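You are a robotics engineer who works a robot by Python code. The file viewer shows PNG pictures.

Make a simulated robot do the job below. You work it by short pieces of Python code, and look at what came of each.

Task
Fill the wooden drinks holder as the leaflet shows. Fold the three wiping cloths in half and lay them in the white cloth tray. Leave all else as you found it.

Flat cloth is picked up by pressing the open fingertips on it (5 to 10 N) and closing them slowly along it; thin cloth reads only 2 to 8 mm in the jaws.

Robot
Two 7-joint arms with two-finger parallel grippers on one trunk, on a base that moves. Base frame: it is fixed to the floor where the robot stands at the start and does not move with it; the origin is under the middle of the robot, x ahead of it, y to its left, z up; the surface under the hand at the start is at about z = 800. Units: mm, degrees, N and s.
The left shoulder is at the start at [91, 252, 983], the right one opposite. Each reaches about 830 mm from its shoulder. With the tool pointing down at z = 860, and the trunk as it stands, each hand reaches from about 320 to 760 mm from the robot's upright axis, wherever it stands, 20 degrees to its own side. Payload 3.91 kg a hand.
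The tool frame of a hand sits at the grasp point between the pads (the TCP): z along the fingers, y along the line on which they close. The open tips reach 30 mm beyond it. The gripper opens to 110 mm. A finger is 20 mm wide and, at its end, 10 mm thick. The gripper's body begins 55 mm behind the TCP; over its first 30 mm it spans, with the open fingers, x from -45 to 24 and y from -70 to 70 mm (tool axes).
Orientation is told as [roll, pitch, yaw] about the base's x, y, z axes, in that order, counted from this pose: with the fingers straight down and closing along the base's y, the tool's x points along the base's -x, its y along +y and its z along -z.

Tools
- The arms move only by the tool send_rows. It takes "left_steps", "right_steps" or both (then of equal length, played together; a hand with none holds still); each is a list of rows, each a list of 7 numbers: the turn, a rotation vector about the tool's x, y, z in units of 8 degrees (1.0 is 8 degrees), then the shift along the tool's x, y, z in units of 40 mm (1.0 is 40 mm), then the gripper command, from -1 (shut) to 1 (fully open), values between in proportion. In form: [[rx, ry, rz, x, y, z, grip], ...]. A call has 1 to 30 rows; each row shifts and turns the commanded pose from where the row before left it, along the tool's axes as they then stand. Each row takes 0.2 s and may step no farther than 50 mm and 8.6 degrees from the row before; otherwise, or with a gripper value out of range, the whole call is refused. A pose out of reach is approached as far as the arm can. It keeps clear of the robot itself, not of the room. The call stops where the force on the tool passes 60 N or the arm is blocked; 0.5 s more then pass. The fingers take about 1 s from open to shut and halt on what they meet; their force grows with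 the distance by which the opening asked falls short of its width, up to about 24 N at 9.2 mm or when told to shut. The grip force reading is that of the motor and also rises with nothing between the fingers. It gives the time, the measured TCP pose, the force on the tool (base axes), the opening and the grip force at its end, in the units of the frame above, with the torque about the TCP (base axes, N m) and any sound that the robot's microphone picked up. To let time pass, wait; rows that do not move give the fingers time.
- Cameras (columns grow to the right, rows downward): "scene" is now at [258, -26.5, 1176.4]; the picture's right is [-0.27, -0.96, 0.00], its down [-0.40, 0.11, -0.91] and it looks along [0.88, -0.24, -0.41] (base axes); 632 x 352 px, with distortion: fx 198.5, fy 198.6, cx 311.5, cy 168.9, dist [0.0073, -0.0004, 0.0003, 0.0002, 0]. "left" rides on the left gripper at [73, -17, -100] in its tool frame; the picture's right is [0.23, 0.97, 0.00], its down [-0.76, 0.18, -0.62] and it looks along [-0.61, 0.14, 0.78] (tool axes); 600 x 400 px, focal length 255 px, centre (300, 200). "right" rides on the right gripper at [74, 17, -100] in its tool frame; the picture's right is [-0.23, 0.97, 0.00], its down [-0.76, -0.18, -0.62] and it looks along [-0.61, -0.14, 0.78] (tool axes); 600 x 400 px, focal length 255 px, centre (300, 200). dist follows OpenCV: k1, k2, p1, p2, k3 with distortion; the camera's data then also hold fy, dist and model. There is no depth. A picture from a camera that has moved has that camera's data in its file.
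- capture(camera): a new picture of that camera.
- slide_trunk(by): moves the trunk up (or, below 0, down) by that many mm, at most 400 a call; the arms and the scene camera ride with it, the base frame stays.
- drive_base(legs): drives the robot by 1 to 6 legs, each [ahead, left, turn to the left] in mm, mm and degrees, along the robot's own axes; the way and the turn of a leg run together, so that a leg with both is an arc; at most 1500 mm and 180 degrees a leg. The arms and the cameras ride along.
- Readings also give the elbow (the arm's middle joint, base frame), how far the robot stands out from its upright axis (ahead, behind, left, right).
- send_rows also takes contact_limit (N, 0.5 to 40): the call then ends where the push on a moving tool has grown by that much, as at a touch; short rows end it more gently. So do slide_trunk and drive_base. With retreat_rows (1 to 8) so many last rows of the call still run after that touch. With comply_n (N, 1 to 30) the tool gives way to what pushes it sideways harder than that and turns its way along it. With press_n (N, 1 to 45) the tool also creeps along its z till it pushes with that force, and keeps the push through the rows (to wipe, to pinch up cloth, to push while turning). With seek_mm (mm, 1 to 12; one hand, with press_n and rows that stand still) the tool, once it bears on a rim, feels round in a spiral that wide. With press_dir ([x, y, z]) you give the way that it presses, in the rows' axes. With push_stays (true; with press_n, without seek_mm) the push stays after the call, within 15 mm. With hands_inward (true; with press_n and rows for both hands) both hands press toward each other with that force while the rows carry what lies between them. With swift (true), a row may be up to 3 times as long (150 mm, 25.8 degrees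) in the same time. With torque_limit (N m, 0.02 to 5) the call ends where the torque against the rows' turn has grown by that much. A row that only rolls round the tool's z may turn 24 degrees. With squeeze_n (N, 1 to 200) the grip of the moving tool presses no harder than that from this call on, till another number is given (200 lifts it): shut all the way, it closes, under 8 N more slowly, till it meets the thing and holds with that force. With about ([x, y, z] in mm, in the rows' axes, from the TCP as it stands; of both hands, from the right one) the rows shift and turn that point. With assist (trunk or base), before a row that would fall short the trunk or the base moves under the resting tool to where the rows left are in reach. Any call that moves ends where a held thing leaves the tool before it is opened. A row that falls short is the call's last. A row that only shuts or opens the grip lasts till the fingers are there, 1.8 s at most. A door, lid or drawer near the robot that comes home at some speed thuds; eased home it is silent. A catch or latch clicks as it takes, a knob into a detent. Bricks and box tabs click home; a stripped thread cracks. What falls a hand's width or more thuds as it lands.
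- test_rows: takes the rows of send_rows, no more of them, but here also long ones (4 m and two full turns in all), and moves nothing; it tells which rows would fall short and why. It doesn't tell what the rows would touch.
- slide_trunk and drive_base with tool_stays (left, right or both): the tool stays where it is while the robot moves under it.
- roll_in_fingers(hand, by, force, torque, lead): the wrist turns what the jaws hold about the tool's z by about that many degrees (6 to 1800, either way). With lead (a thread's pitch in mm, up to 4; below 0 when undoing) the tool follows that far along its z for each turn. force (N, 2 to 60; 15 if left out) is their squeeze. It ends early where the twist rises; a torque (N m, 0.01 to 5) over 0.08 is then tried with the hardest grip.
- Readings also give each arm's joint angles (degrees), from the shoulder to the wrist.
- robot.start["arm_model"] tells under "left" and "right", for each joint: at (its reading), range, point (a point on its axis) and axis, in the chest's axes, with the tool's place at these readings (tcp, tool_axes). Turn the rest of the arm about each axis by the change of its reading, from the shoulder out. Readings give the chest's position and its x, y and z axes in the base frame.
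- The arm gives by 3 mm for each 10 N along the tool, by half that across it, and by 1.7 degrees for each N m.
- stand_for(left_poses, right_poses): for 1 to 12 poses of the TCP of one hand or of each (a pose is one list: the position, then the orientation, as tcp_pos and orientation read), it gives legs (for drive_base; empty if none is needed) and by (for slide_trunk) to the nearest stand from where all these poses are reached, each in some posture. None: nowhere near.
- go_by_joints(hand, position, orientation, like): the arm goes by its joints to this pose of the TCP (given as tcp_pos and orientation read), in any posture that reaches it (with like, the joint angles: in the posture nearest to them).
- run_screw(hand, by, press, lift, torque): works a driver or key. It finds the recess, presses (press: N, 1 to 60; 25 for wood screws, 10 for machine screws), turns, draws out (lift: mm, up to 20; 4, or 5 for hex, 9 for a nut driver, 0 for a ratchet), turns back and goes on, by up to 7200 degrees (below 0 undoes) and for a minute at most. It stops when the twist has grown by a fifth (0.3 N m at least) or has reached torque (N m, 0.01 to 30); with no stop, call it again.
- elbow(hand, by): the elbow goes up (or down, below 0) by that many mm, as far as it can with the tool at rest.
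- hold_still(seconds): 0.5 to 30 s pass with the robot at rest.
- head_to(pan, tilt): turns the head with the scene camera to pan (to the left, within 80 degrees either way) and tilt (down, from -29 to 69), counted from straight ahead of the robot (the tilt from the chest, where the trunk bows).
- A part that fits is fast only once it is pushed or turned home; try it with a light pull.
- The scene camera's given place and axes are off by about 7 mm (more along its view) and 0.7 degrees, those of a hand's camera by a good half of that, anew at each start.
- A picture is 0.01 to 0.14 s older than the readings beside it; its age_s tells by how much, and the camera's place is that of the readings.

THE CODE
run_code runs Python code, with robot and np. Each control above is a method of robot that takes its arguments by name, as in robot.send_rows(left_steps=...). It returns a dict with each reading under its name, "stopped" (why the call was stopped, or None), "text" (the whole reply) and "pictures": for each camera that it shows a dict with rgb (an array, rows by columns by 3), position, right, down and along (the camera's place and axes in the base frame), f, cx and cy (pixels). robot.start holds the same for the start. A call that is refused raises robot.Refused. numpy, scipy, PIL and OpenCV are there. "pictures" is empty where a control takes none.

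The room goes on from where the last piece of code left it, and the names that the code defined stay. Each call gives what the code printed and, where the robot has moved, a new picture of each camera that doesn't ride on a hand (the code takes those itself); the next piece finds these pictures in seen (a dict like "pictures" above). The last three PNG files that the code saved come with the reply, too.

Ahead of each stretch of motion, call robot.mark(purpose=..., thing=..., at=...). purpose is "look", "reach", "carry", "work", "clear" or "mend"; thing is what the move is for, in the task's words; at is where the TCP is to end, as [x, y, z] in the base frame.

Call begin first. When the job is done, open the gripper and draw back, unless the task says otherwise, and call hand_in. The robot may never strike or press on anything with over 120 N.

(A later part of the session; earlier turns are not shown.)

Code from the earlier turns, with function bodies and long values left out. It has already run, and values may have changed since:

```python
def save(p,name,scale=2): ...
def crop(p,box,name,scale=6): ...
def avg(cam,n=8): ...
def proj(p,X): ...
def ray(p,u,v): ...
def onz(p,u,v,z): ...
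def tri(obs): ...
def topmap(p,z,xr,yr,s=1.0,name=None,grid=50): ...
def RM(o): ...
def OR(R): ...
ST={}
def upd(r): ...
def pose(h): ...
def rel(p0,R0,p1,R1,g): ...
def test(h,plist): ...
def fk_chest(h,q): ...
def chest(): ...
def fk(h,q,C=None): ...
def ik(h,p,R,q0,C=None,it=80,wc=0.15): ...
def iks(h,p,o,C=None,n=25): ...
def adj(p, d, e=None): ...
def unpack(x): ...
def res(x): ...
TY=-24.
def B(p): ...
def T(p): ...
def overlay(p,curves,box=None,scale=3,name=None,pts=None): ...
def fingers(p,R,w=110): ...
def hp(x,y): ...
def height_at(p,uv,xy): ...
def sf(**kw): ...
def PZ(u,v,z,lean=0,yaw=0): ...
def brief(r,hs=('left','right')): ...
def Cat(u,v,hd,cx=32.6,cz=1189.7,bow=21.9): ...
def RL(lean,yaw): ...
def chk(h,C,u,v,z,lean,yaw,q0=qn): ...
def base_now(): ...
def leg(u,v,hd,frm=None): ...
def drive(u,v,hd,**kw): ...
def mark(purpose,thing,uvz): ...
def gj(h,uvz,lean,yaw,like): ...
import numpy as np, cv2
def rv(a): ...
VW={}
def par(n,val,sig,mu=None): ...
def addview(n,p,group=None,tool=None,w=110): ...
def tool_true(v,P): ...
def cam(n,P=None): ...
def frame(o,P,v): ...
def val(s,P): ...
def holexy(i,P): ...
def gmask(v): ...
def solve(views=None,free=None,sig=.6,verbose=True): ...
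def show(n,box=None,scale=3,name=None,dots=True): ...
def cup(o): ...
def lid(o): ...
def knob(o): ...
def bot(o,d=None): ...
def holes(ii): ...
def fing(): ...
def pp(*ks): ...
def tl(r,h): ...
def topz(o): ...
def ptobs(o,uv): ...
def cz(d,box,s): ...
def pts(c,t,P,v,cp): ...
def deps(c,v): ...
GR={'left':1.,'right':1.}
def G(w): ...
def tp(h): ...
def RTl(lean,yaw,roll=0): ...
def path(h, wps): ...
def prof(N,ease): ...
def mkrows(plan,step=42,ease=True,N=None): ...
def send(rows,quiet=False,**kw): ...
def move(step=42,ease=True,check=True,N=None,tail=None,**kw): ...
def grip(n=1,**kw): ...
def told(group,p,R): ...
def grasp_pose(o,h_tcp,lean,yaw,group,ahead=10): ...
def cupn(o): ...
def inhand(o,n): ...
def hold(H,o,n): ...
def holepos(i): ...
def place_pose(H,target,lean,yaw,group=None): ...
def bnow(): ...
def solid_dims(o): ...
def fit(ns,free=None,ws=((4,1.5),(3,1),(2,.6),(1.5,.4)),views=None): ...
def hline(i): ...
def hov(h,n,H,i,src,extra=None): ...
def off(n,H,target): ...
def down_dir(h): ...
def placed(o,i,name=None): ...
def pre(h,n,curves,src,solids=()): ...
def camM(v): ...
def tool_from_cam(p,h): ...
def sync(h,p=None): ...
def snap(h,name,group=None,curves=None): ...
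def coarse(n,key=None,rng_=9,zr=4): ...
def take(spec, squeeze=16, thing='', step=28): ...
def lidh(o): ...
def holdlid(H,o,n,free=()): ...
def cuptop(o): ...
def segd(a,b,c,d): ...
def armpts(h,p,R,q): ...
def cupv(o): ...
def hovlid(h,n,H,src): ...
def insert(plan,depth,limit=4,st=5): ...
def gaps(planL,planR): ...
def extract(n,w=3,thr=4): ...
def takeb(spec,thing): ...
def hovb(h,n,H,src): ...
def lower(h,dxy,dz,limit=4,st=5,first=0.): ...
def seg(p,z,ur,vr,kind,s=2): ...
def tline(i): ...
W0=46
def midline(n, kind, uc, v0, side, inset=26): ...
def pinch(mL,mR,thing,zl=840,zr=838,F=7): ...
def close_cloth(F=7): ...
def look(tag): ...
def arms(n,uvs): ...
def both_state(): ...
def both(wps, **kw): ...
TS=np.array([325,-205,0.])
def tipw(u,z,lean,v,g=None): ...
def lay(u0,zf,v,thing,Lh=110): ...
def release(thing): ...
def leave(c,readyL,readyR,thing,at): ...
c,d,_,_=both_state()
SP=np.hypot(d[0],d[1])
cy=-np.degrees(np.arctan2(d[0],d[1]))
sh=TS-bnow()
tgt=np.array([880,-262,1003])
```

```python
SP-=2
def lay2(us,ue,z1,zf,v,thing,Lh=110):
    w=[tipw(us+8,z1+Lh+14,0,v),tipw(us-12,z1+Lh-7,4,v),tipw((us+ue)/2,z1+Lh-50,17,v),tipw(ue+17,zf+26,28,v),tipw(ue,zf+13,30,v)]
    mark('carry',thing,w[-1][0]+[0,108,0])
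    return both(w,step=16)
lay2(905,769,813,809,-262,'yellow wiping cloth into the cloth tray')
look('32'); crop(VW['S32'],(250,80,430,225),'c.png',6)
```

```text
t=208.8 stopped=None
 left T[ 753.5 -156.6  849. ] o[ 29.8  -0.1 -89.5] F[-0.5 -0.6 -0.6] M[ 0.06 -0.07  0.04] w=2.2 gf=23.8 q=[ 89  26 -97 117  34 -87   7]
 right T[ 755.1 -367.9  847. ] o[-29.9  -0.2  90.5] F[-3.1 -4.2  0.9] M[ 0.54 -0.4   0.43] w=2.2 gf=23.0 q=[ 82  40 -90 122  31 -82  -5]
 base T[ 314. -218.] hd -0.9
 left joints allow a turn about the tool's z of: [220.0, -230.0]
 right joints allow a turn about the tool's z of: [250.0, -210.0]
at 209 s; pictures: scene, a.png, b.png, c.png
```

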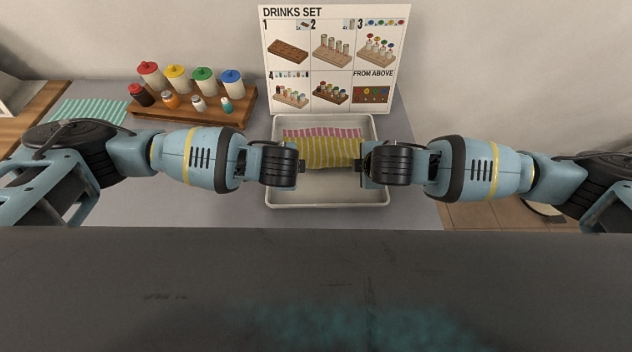

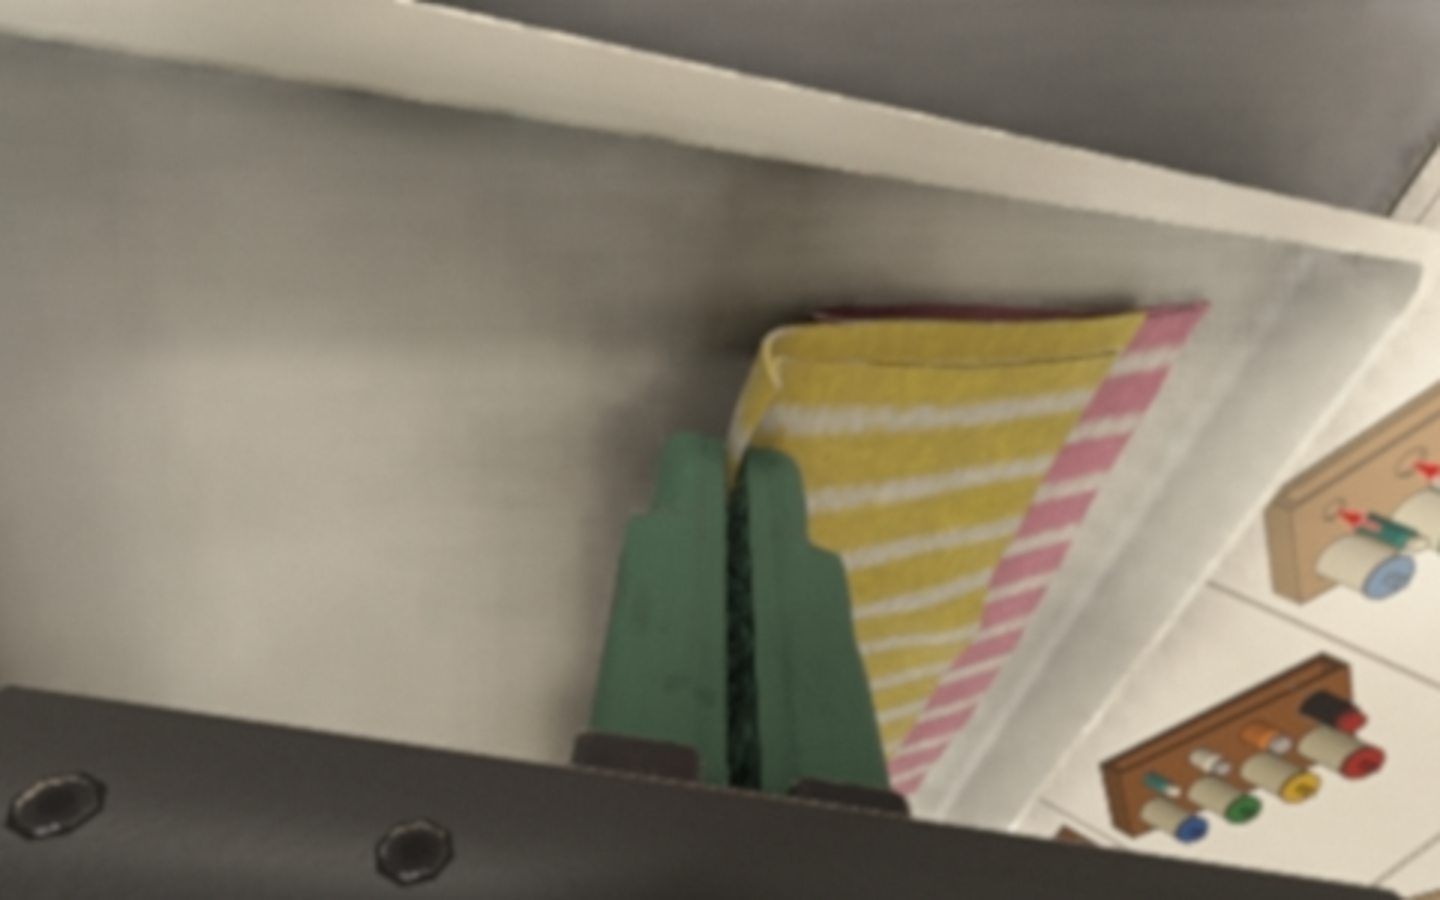

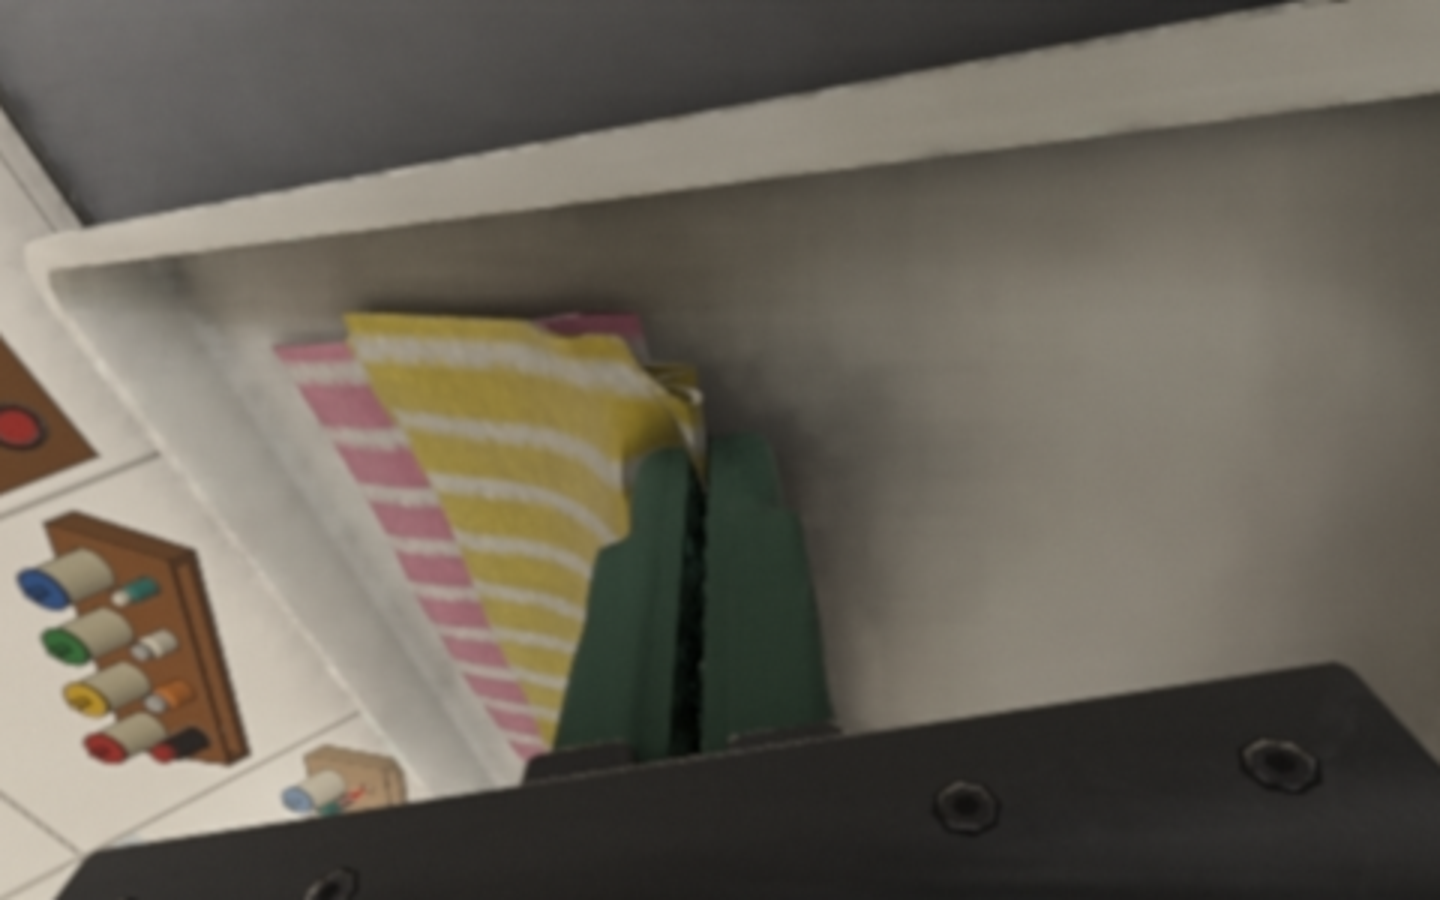

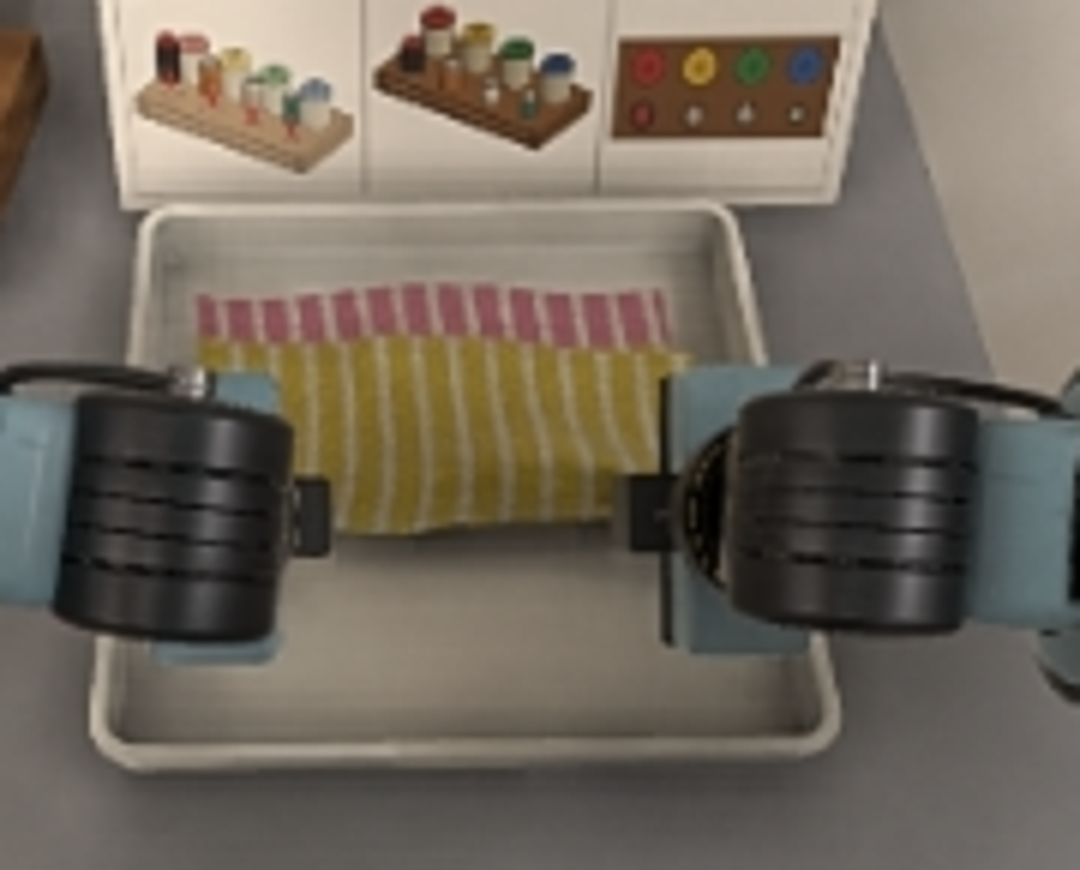

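```python
def to_now(p,R,stand):
    b=bnow(); h0=ST['robot x, y, heading'][2]-TY; Q=rv([0,0,h0-stand[2]])
    return b+Q@(np.array(p,float)-[stand[0],stand[1],0]),Q@R
GS=(410,325,20)
c=release('yellow wiping cloth')
leave(c,to_now([931,669,980],RTl(0,-92),GS)+(G(W0),),to_now([923,453,978],RTl(0,88),GS)+(G(W0),),'teal wiping cloth',[931,669,835])
look('33'); crop(VW['S33'],(250,80,430,225),'c.png',6)
```

```text
t=209.3 stopped=None
 left T[ 753.4 -156.5  848.9] o[ 29.8  -0.1 -89.5] F[-0.8 -0.4 -0.4] M[ 0.05 -0.12  0.03] w=14.3 gf=0.0 q=[ 89  26 -97 117  34 -87   7]
 right T[ 755.2 -368.   847. ] o[-29.9  -0.2  90.5] F[-3.3 -4.2  0.8] M[ 0.54 -0.44  0.43] w=14.3 gf=0.1 q=[ 82  40 -90 122  31 -82  -5]
 base T[ 314. -218.] hd -0.9
 left_mean force: [-0.86, -0.04, -0.35]
 right_mean force: [-4.64, -2.54, 0.86]
 left joints allow a turn about the tool's z of: [220.0, -230.0]
 right joints allow a turn about the tool's z of: [250.0, -210.0]
t=210.6 stopped=None
 left T[ 717.  -155.9  866.6] o[ 29.8  -0.1 -89.5] F[-0.8 -0.  -0.4] M[-0.01 -0.11  0.01] w=14.3 gf=0.1 q=[ 88  27 -97 124  34 -94  11]
 right T[ 718.6 -368.   864.6] o[-29.8  -0.2  90.5] F[-3.1 -4.2  0.8] M[ 0.52 -0.41  0.42] w=14.3 gf=0.1 q=[ 82  42 -91 130  30 -87  -1]
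 base T[ 314. -218.] hd -0.9
 left joints allow a turn about the tool's z of: [230.0, -230.0]
 right joints allow a turn about the tool's z of: [250.0, -210.0]
t=213.2 stopped=None
 left T[922.5 -83.5 981.5] o[ 2.00e-01  1.00e-01 -1.13e+02] F[-0.9  0.1 -0.5] M[-0.02 -0.11  0.  ] w=46.2 gf=0.0 q=[106  21 -81  67  82 -94 -66]
 right T[ 838.4 -281.1  978.1] o[-0.3  0.1 67.3] F[-1.9 -2.7 -0.5] M[ 0.38 -0.29  0.08] w=44.5 gf=0.1 q=[  97   15  -71   84   74 -103   -4]
 base T[ 314. -218.] hd -0.9
 left joints allow a turn about the tool's z of: [100.0, -240.0]
 right joints allow a turn about the tool's z of: [180.0, -170.0]
at 213 s; pictures: scene, a.png, b.png, c.png
```

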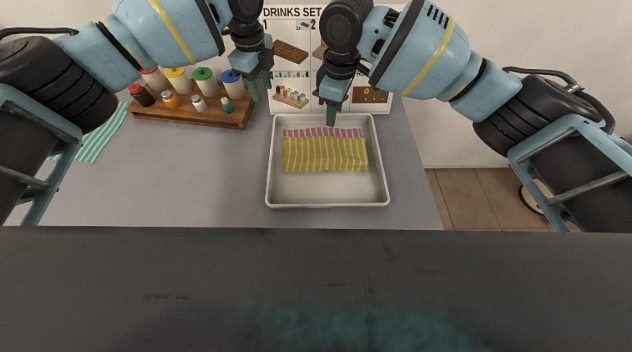

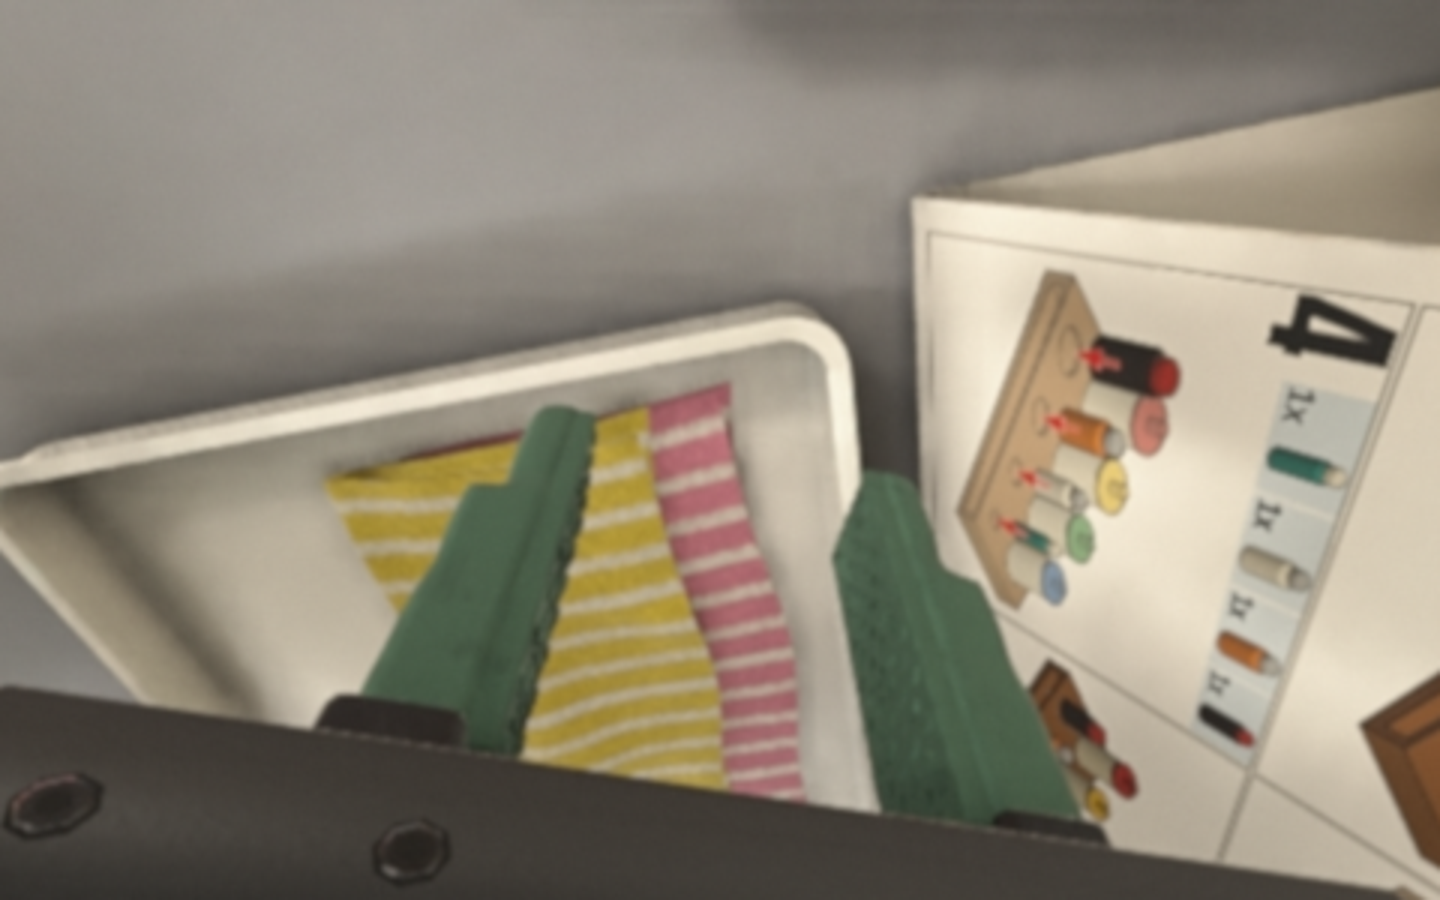

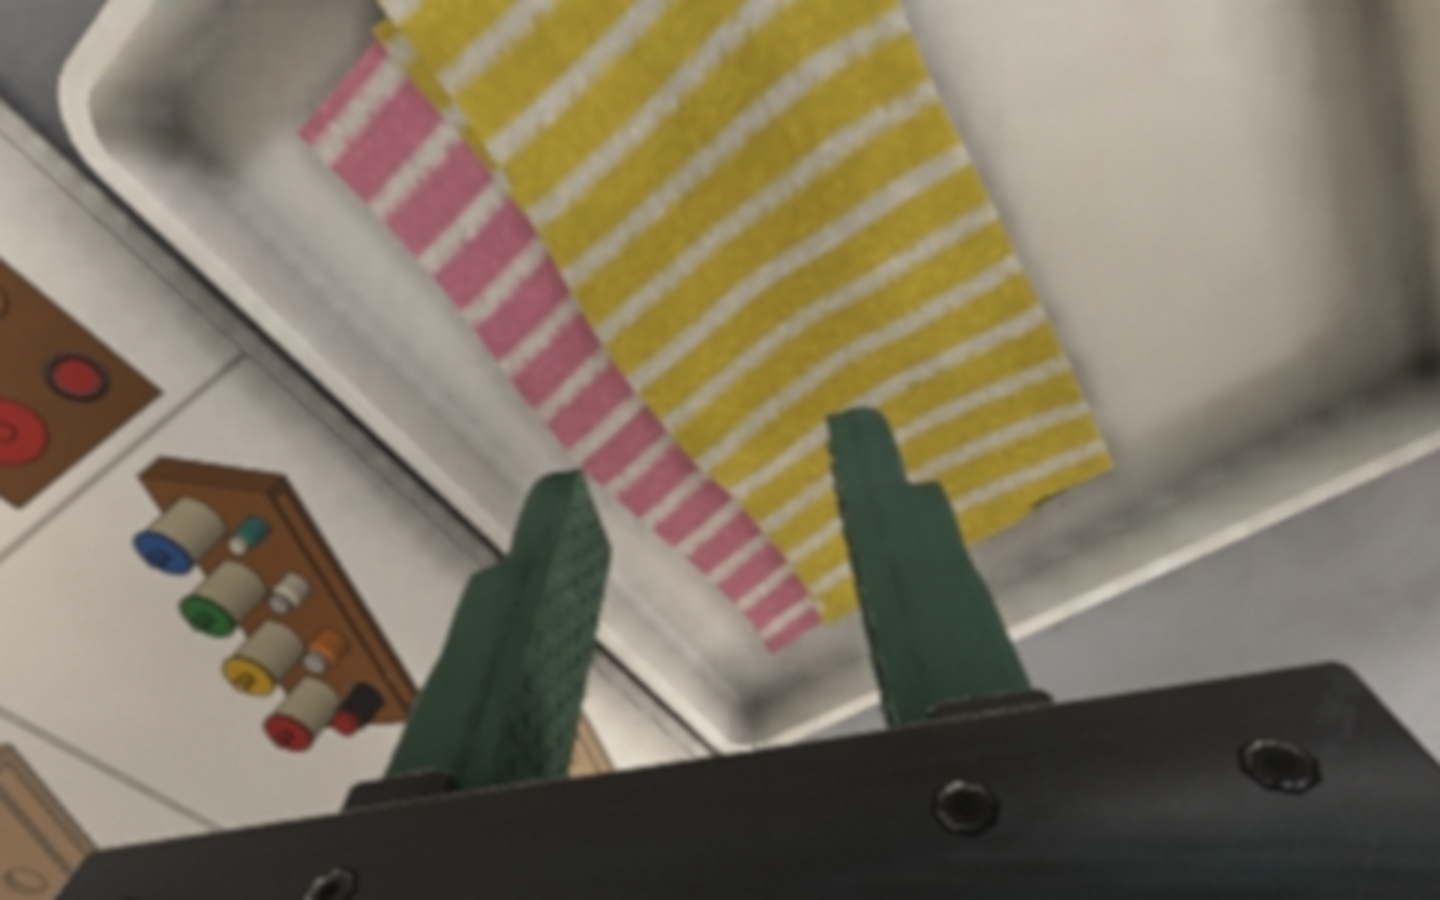

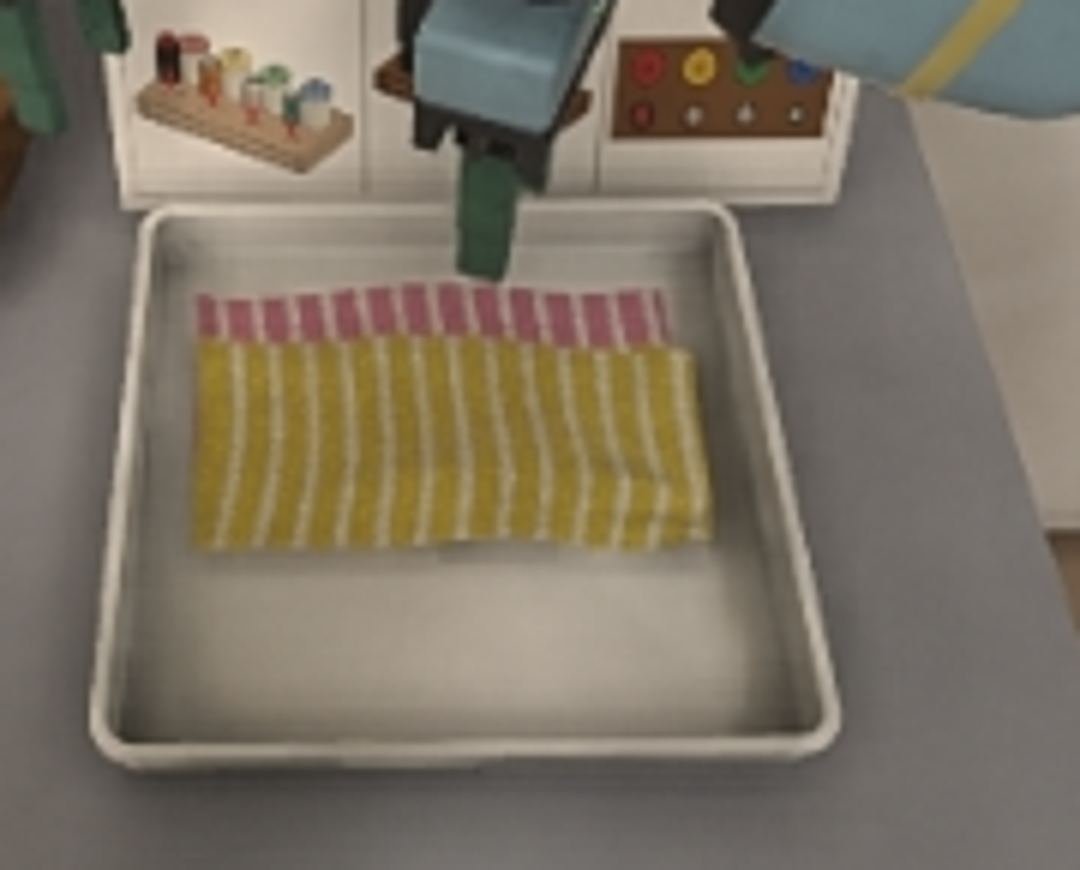

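```python
import inspect
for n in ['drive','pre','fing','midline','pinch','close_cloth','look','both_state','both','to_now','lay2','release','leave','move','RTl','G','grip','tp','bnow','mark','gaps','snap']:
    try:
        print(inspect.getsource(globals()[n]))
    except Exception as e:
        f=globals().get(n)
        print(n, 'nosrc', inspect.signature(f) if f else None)
print(bnow(), tp('left'), tp('right'))
```

```text
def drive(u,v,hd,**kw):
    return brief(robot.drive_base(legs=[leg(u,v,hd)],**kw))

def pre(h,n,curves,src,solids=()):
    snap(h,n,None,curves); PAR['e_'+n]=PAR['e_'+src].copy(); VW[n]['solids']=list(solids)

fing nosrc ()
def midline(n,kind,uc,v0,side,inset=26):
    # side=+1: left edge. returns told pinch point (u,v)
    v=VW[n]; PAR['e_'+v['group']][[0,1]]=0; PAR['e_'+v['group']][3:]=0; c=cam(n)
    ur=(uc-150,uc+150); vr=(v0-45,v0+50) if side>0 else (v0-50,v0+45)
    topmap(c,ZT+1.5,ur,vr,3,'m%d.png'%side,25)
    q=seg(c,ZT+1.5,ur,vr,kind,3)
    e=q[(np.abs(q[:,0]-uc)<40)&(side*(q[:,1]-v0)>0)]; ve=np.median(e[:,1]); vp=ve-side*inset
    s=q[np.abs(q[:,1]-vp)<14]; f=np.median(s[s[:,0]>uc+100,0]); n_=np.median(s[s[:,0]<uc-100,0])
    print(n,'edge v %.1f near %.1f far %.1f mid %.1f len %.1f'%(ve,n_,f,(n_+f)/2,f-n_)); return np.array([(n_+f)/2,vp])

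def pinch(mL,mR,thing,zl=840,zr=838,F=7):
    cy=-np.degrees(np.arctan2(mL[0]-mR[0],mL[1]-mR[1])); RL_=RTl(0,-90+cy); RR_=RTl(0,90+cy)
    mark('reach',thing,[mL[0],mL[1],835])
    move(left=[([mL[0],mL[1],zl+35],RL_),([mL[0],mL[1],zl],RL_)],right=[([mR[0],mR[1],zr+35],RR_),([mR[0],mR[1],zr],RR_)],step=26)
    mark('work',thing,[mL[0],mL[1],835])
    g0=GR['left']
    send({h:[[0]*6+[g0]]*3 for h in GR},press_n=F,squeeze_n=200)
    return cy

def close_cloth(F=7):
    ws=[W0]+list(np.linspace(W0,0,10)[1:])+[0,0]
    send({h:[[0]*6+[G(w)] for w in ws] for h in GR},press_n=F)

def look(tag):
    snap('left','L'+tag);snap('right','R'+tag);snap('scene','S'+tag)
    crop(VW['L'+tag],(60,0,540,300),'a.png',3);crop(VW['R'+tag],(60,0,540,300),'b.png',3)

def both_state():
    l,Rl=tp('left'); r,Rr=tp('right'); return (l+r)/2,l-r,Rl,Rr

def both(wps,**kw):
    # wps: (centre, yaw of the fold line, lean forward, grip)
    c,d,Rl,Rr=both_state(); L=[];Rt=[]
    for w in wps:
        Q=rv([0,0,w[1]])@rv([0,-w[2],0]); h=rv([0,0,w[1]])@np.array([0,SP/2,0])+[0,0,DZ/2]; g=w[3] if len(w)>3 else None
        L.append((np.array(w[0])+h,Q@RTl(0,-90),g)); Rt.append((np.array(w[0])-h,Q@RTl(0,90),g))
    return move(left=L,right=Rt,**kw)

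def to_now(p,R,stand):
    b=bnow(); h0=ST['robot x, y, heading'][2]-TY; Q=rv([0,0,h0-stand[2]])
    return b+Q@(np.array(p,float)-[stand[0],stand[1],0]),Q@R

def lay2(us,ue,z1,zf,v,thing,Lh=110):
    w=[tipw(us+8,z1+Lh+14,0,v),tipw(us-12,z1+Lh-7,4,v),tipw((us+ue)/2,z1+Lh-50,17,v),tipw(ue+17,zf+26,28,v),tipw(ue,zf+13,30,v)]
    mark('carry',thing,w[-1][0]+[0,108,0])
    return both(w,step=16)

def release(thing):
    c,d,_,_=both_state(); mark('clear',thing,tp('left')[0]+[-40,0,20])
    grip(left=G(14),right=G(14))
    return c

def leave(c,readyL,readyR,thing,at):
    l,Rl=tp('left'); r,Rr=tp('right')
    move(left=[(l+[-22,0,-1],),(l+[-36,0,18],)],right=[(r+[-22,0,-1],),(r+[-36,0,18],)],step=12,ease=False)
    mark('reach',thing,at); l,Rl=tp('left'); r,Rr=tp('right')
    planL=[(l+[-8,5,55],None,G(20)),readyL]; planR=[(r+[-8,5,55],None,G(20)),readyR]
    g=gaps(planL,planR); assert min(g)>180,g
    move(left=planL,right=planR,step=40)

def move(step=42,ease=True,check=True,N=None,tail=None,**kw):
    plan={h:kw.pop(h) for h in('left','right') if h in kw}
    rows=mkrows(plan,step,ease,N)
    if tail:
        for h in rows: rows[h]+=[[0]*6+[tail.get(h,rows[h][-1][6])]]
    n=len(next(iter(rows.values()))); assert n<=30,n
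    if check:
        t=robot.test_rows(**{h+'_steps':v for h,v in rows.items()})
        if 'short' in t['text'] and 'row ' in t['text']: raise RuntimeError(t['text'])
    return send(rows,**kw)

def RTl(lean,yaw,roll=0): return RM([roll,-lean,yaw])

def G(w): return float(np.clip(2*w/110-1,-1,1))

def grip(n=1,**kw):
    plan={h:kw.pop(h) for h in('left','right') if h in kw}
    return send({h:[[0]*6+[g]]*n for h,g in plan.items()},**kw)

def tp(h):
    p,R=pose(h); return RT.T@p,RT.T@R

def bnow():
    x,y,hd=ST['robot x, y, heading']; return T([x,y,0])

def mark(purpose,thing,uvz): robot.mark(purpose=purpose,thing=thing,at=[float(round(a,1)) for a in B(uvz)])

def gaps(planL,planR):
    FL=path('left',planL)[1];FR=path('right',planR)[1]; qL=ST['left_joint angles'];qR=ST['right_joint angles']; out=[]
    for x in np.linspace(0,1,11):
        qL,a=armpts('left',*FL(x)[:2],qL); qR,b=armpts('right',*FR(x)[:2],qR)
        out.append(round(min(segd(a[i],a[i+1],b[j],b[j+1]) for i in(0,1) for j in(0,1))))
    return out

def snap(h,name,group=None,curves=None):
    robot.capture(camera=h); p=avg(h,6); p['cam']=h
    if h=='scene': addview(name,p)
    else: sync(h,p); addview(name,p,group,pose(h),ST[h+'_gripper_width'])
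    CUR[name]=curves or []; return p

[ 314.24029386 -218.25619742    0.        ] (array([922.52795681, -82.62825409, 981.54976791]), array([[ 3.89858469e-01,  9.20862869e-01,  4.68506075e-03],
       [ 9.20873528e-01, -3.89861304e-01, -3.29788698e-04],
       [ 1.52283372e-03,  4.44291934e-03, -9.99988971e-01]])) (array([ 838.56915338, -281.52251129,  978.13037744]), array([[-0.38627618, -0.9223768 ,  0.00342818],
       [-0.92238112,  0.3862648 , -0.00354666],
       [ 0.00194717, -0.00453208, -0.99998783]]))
at 213 s; pictures: none, as the robot has not moved
```

```python
mark('reach','teal wiping cloth',[931,669,980])
r=drive(410,325,20)
print(bnow(),tp('left')[0],tp('right')[0])
pre('left','L34',fing(),'L22'); pre('right','R34',fing(),'R22')
mL=midline('L34','teal',928,668,1); mR=midline('R34','teal',920,453,-1); print(mL,mR)
```

```text
t=218.2 stopped=None
 left T[927.3 680.  980.9] o[  0.3   0.1 -91.7] F[-0.4 -0.2 -0.4] M[ 0.05 -0.03  0.01] w=46.2 gf=0.2 q=[105  21 -81  67  82 -94 -66]
 right T[920.2 465.  978.2] o[-0.3  0.1 88.5] F[-0.3 -3.2 -0.6] M[ 0.47 -0.09  0.09] w=44.5 gf=0.0 q=[  97   15  -71   84   74 -103   -4]
 base T[410. 331.] hd 20.3
[409.57709272 331.00707714   0.        ] [927.26661618 680.04641203 980.9       ] [920.22891181 464.99144065 978.2       ]
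L34 edge v 702.3 near 808.3 far 1064.3 mid 936.3 len 256.0
R34 edge v 431.3 near 797.0 far 1053.3 mid 925.2 len 256.3
[936.33333333 676.33333333] [925.16666667 457.33333333]
at 218 s; pictures: scene, m1.png, m-1.png
```

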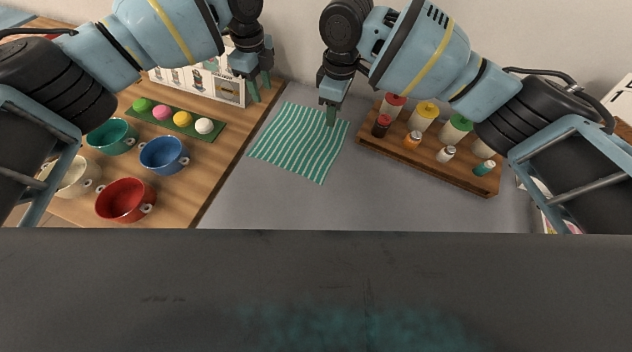

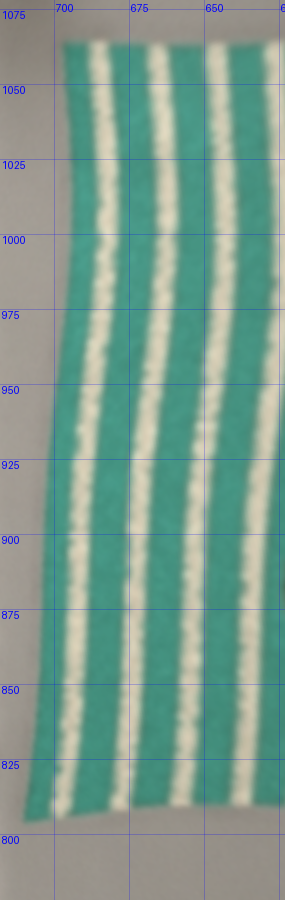

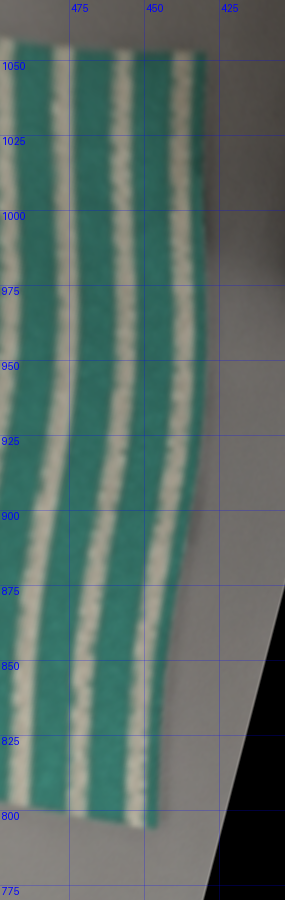

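```python
mL=np.array([936.,675.5]); mR=np.array([925.3,458.5])
cy=pinch(mL,mR,'teal wiping cloth',840,838); print(cy)
```

```text
t=220.0 stopped=None
 left T[935.9 673.8 840.5] o[ -0.1   0.3 -92.9] F[-0.7 -0.1 -0.6] M[ 0.03 -0.07 -0.01] w=46.2 gf=0.0 q=[ 94  15 -85  55  76 -81 -73]
 right T[925.2 457.8 838.2] o[-0.1 -0.1 87.2] F[-0.4 -3.3 -0.6] M[ 0.48 -0.08  0.08] w=44.5 gf=0.1 q=[ 85  15 -77  77  64 -90  -8]
 base T[410. 331.] hd 20.3
 left joints allow a turn about the tool's z of: [100.0, -250.0]
 right joints allow a turn about the tool's z of: [220.0, -160.0]
t=220.9 stopped=None
 left T[935.9 673.8 835. ] o[  0.3   0.3 -92.8] F[-2.9  0.7  9.4] M[ 0.05 -0.19  0.03] w=45.9 gf=0.1 q=[ 94  15 -85  54  75 -80 -73]
 right T[925.2 457.6 833.5] o[-0.1 -0.2 87.2] F[ 0.6 -4.   8. ] M[ 0.41 -0.05  0.08] w=44.5 gf=0.1 q=[ 85  15 -77  76  63 -89  -8]
 base T[410. 331.] hd 20.3
 left_mean force: [-0.79, 0.68, 2.82]
 right_mean force: [-1.45, -3.17, 2.9]
 left joints allow a turn about the tool's z of: [100.0, -250.0]
 right joints allow a turn about the tool's z of: [220.0, -160.0]
-2.8228972592795807
at 221 s; pictures: scene
```

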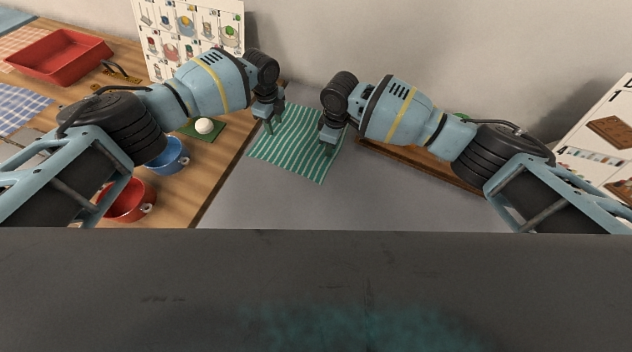

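```python
close_cloth(); look('35')
```

```text
t=229.9 stopped=None
 left T[936.6 673.4 835.4] o[  0.5   0.1 -93. ] F[0.9 0.2 6.4] M[-0.   -0.17  0.02] w=2.2 gf=24.0 q=[ 94  15 -85  55  75 -80 -73]
 right T[924.8 458.3 833.5] o[-0.2 -0.5 87.4] F[-0.4 -1.9  7. ] M[ 0.4  -0.08  0.09] w=6.7 gf=3.0 q=[ 85  15 -77  77  63 -89  -8]
 base T[410. 331.] hd 20.3
 left_mean force: [0.79, -0.4, 6.81]
 right_mean force: [-1.57, -2.08, 7.01]
 left joints allow a turn about the tool's z of: [100.0, -250.0]
 right joints allow a turn about the tool's z of: [220.0, -160.0]
at 230 s; pictures: scene, a.png, b.png
```

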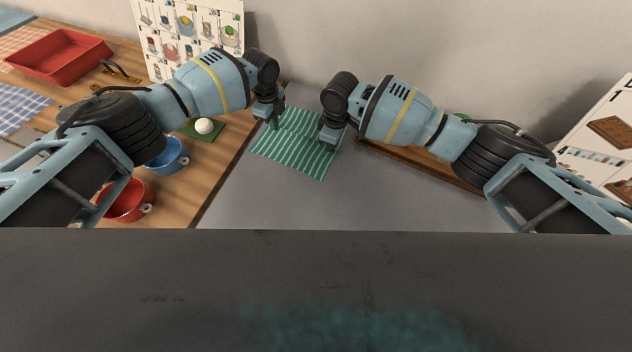

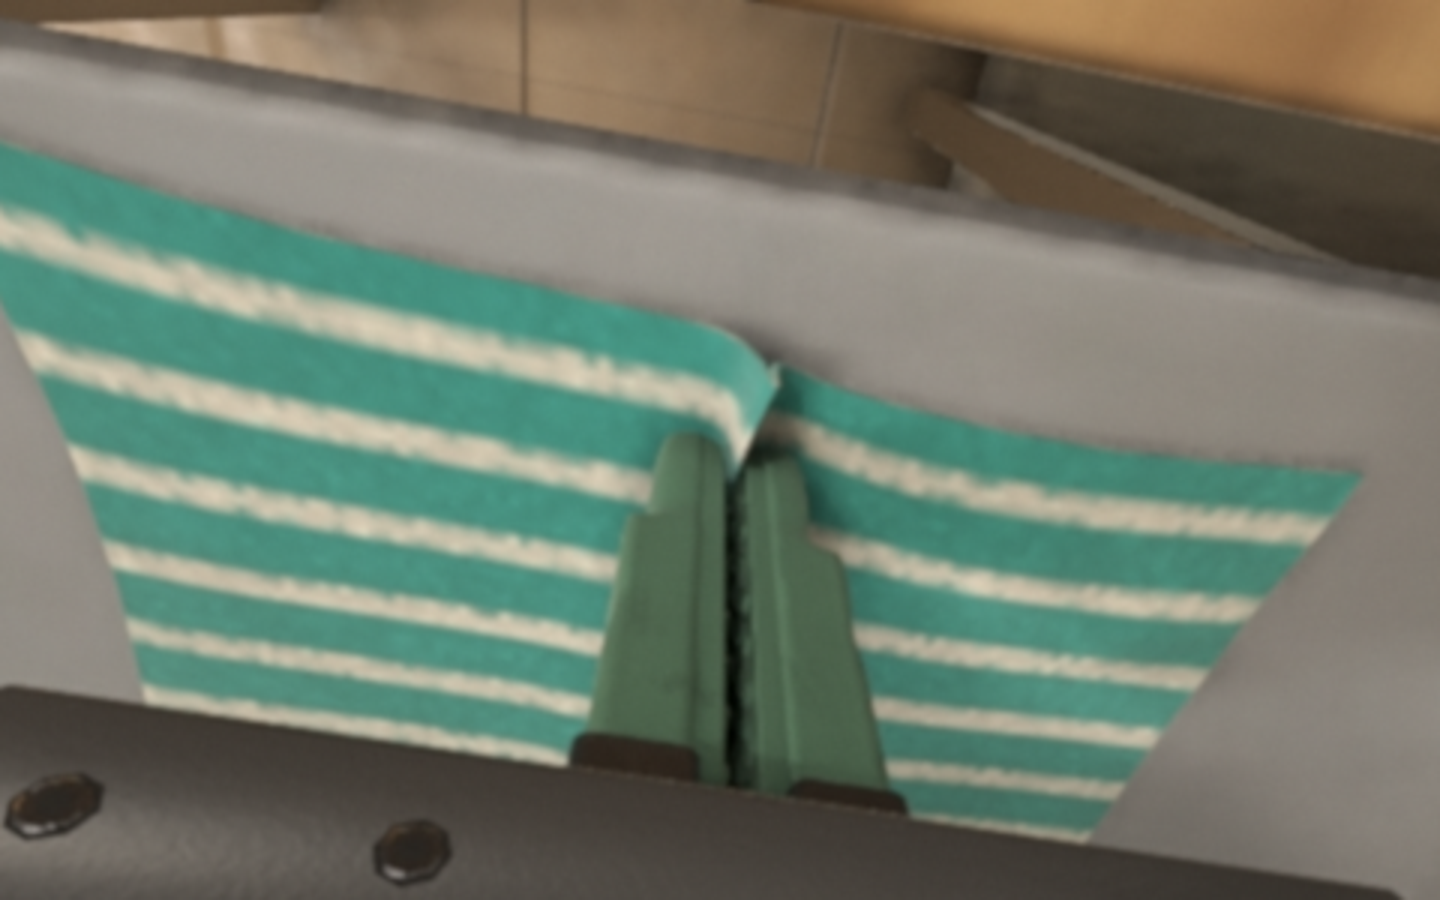

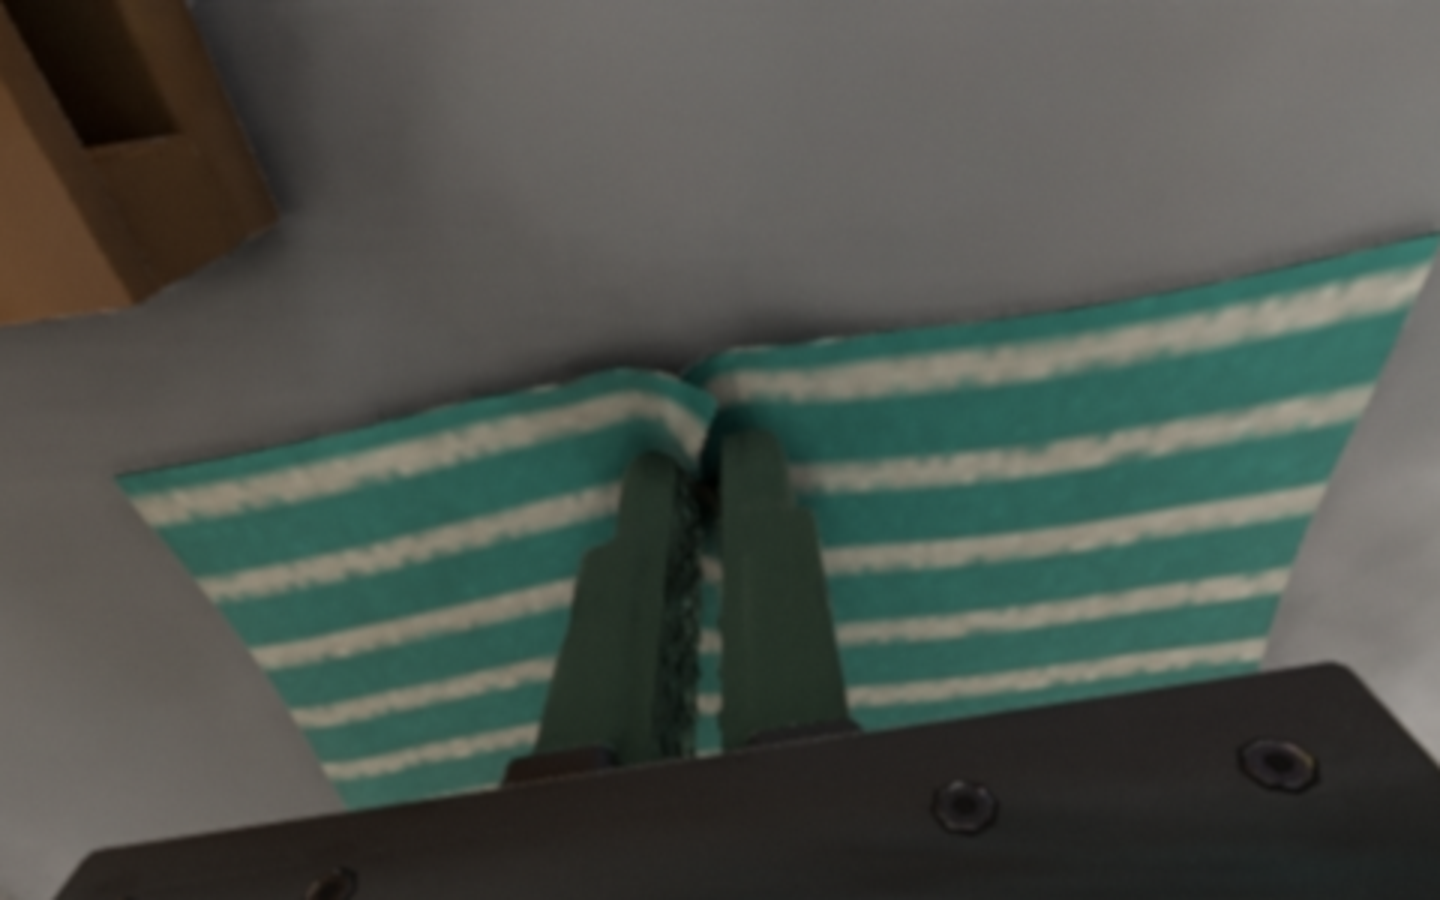

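```python
r=robot.capture(camera='right'); print(r['text'][:1500])
print(GR)
```

```text
taken
{'left': -1.0, 'right': -1.0}
at 230 s; pictures: none, as the robot has not moved
```

```python
send({h:[[0]*6+[-1.]]*2 for h in GR}); look('35')
```

```text
t=230.6 stopped=None
 left T[936.6 673.4 835.4] o[  0.5   0.1 -92.9] F[-0.1 -0.3  8.6] M[ 0.02 -0.18  0.02] w=2.2 gf=24.3 q=[ 94  15 -85  55  75 -80 -73]
 right T[924.8 458.3 833.5] o[-0.2 -0.5 87.4] F[-0.  -1.7  5.9] M[ 0.42 -0.09  0.09] w=6.7 gf=3.6 q=[ 85  15 -77  77  63 -89  -8]
 base T[410. 331.] hd 20.3
 left_mean force: [0.8, -0.3, 6.6]
 right_mean force: [-1.11, -1.6, 6.89]
 left joints allow a turn about the tool's z of: [100.0, -250.0]
 right joints allow a turn about the tool's z of: [220.0, -160.0]
at 231 s; pictures: scene, a.png, b.png
```

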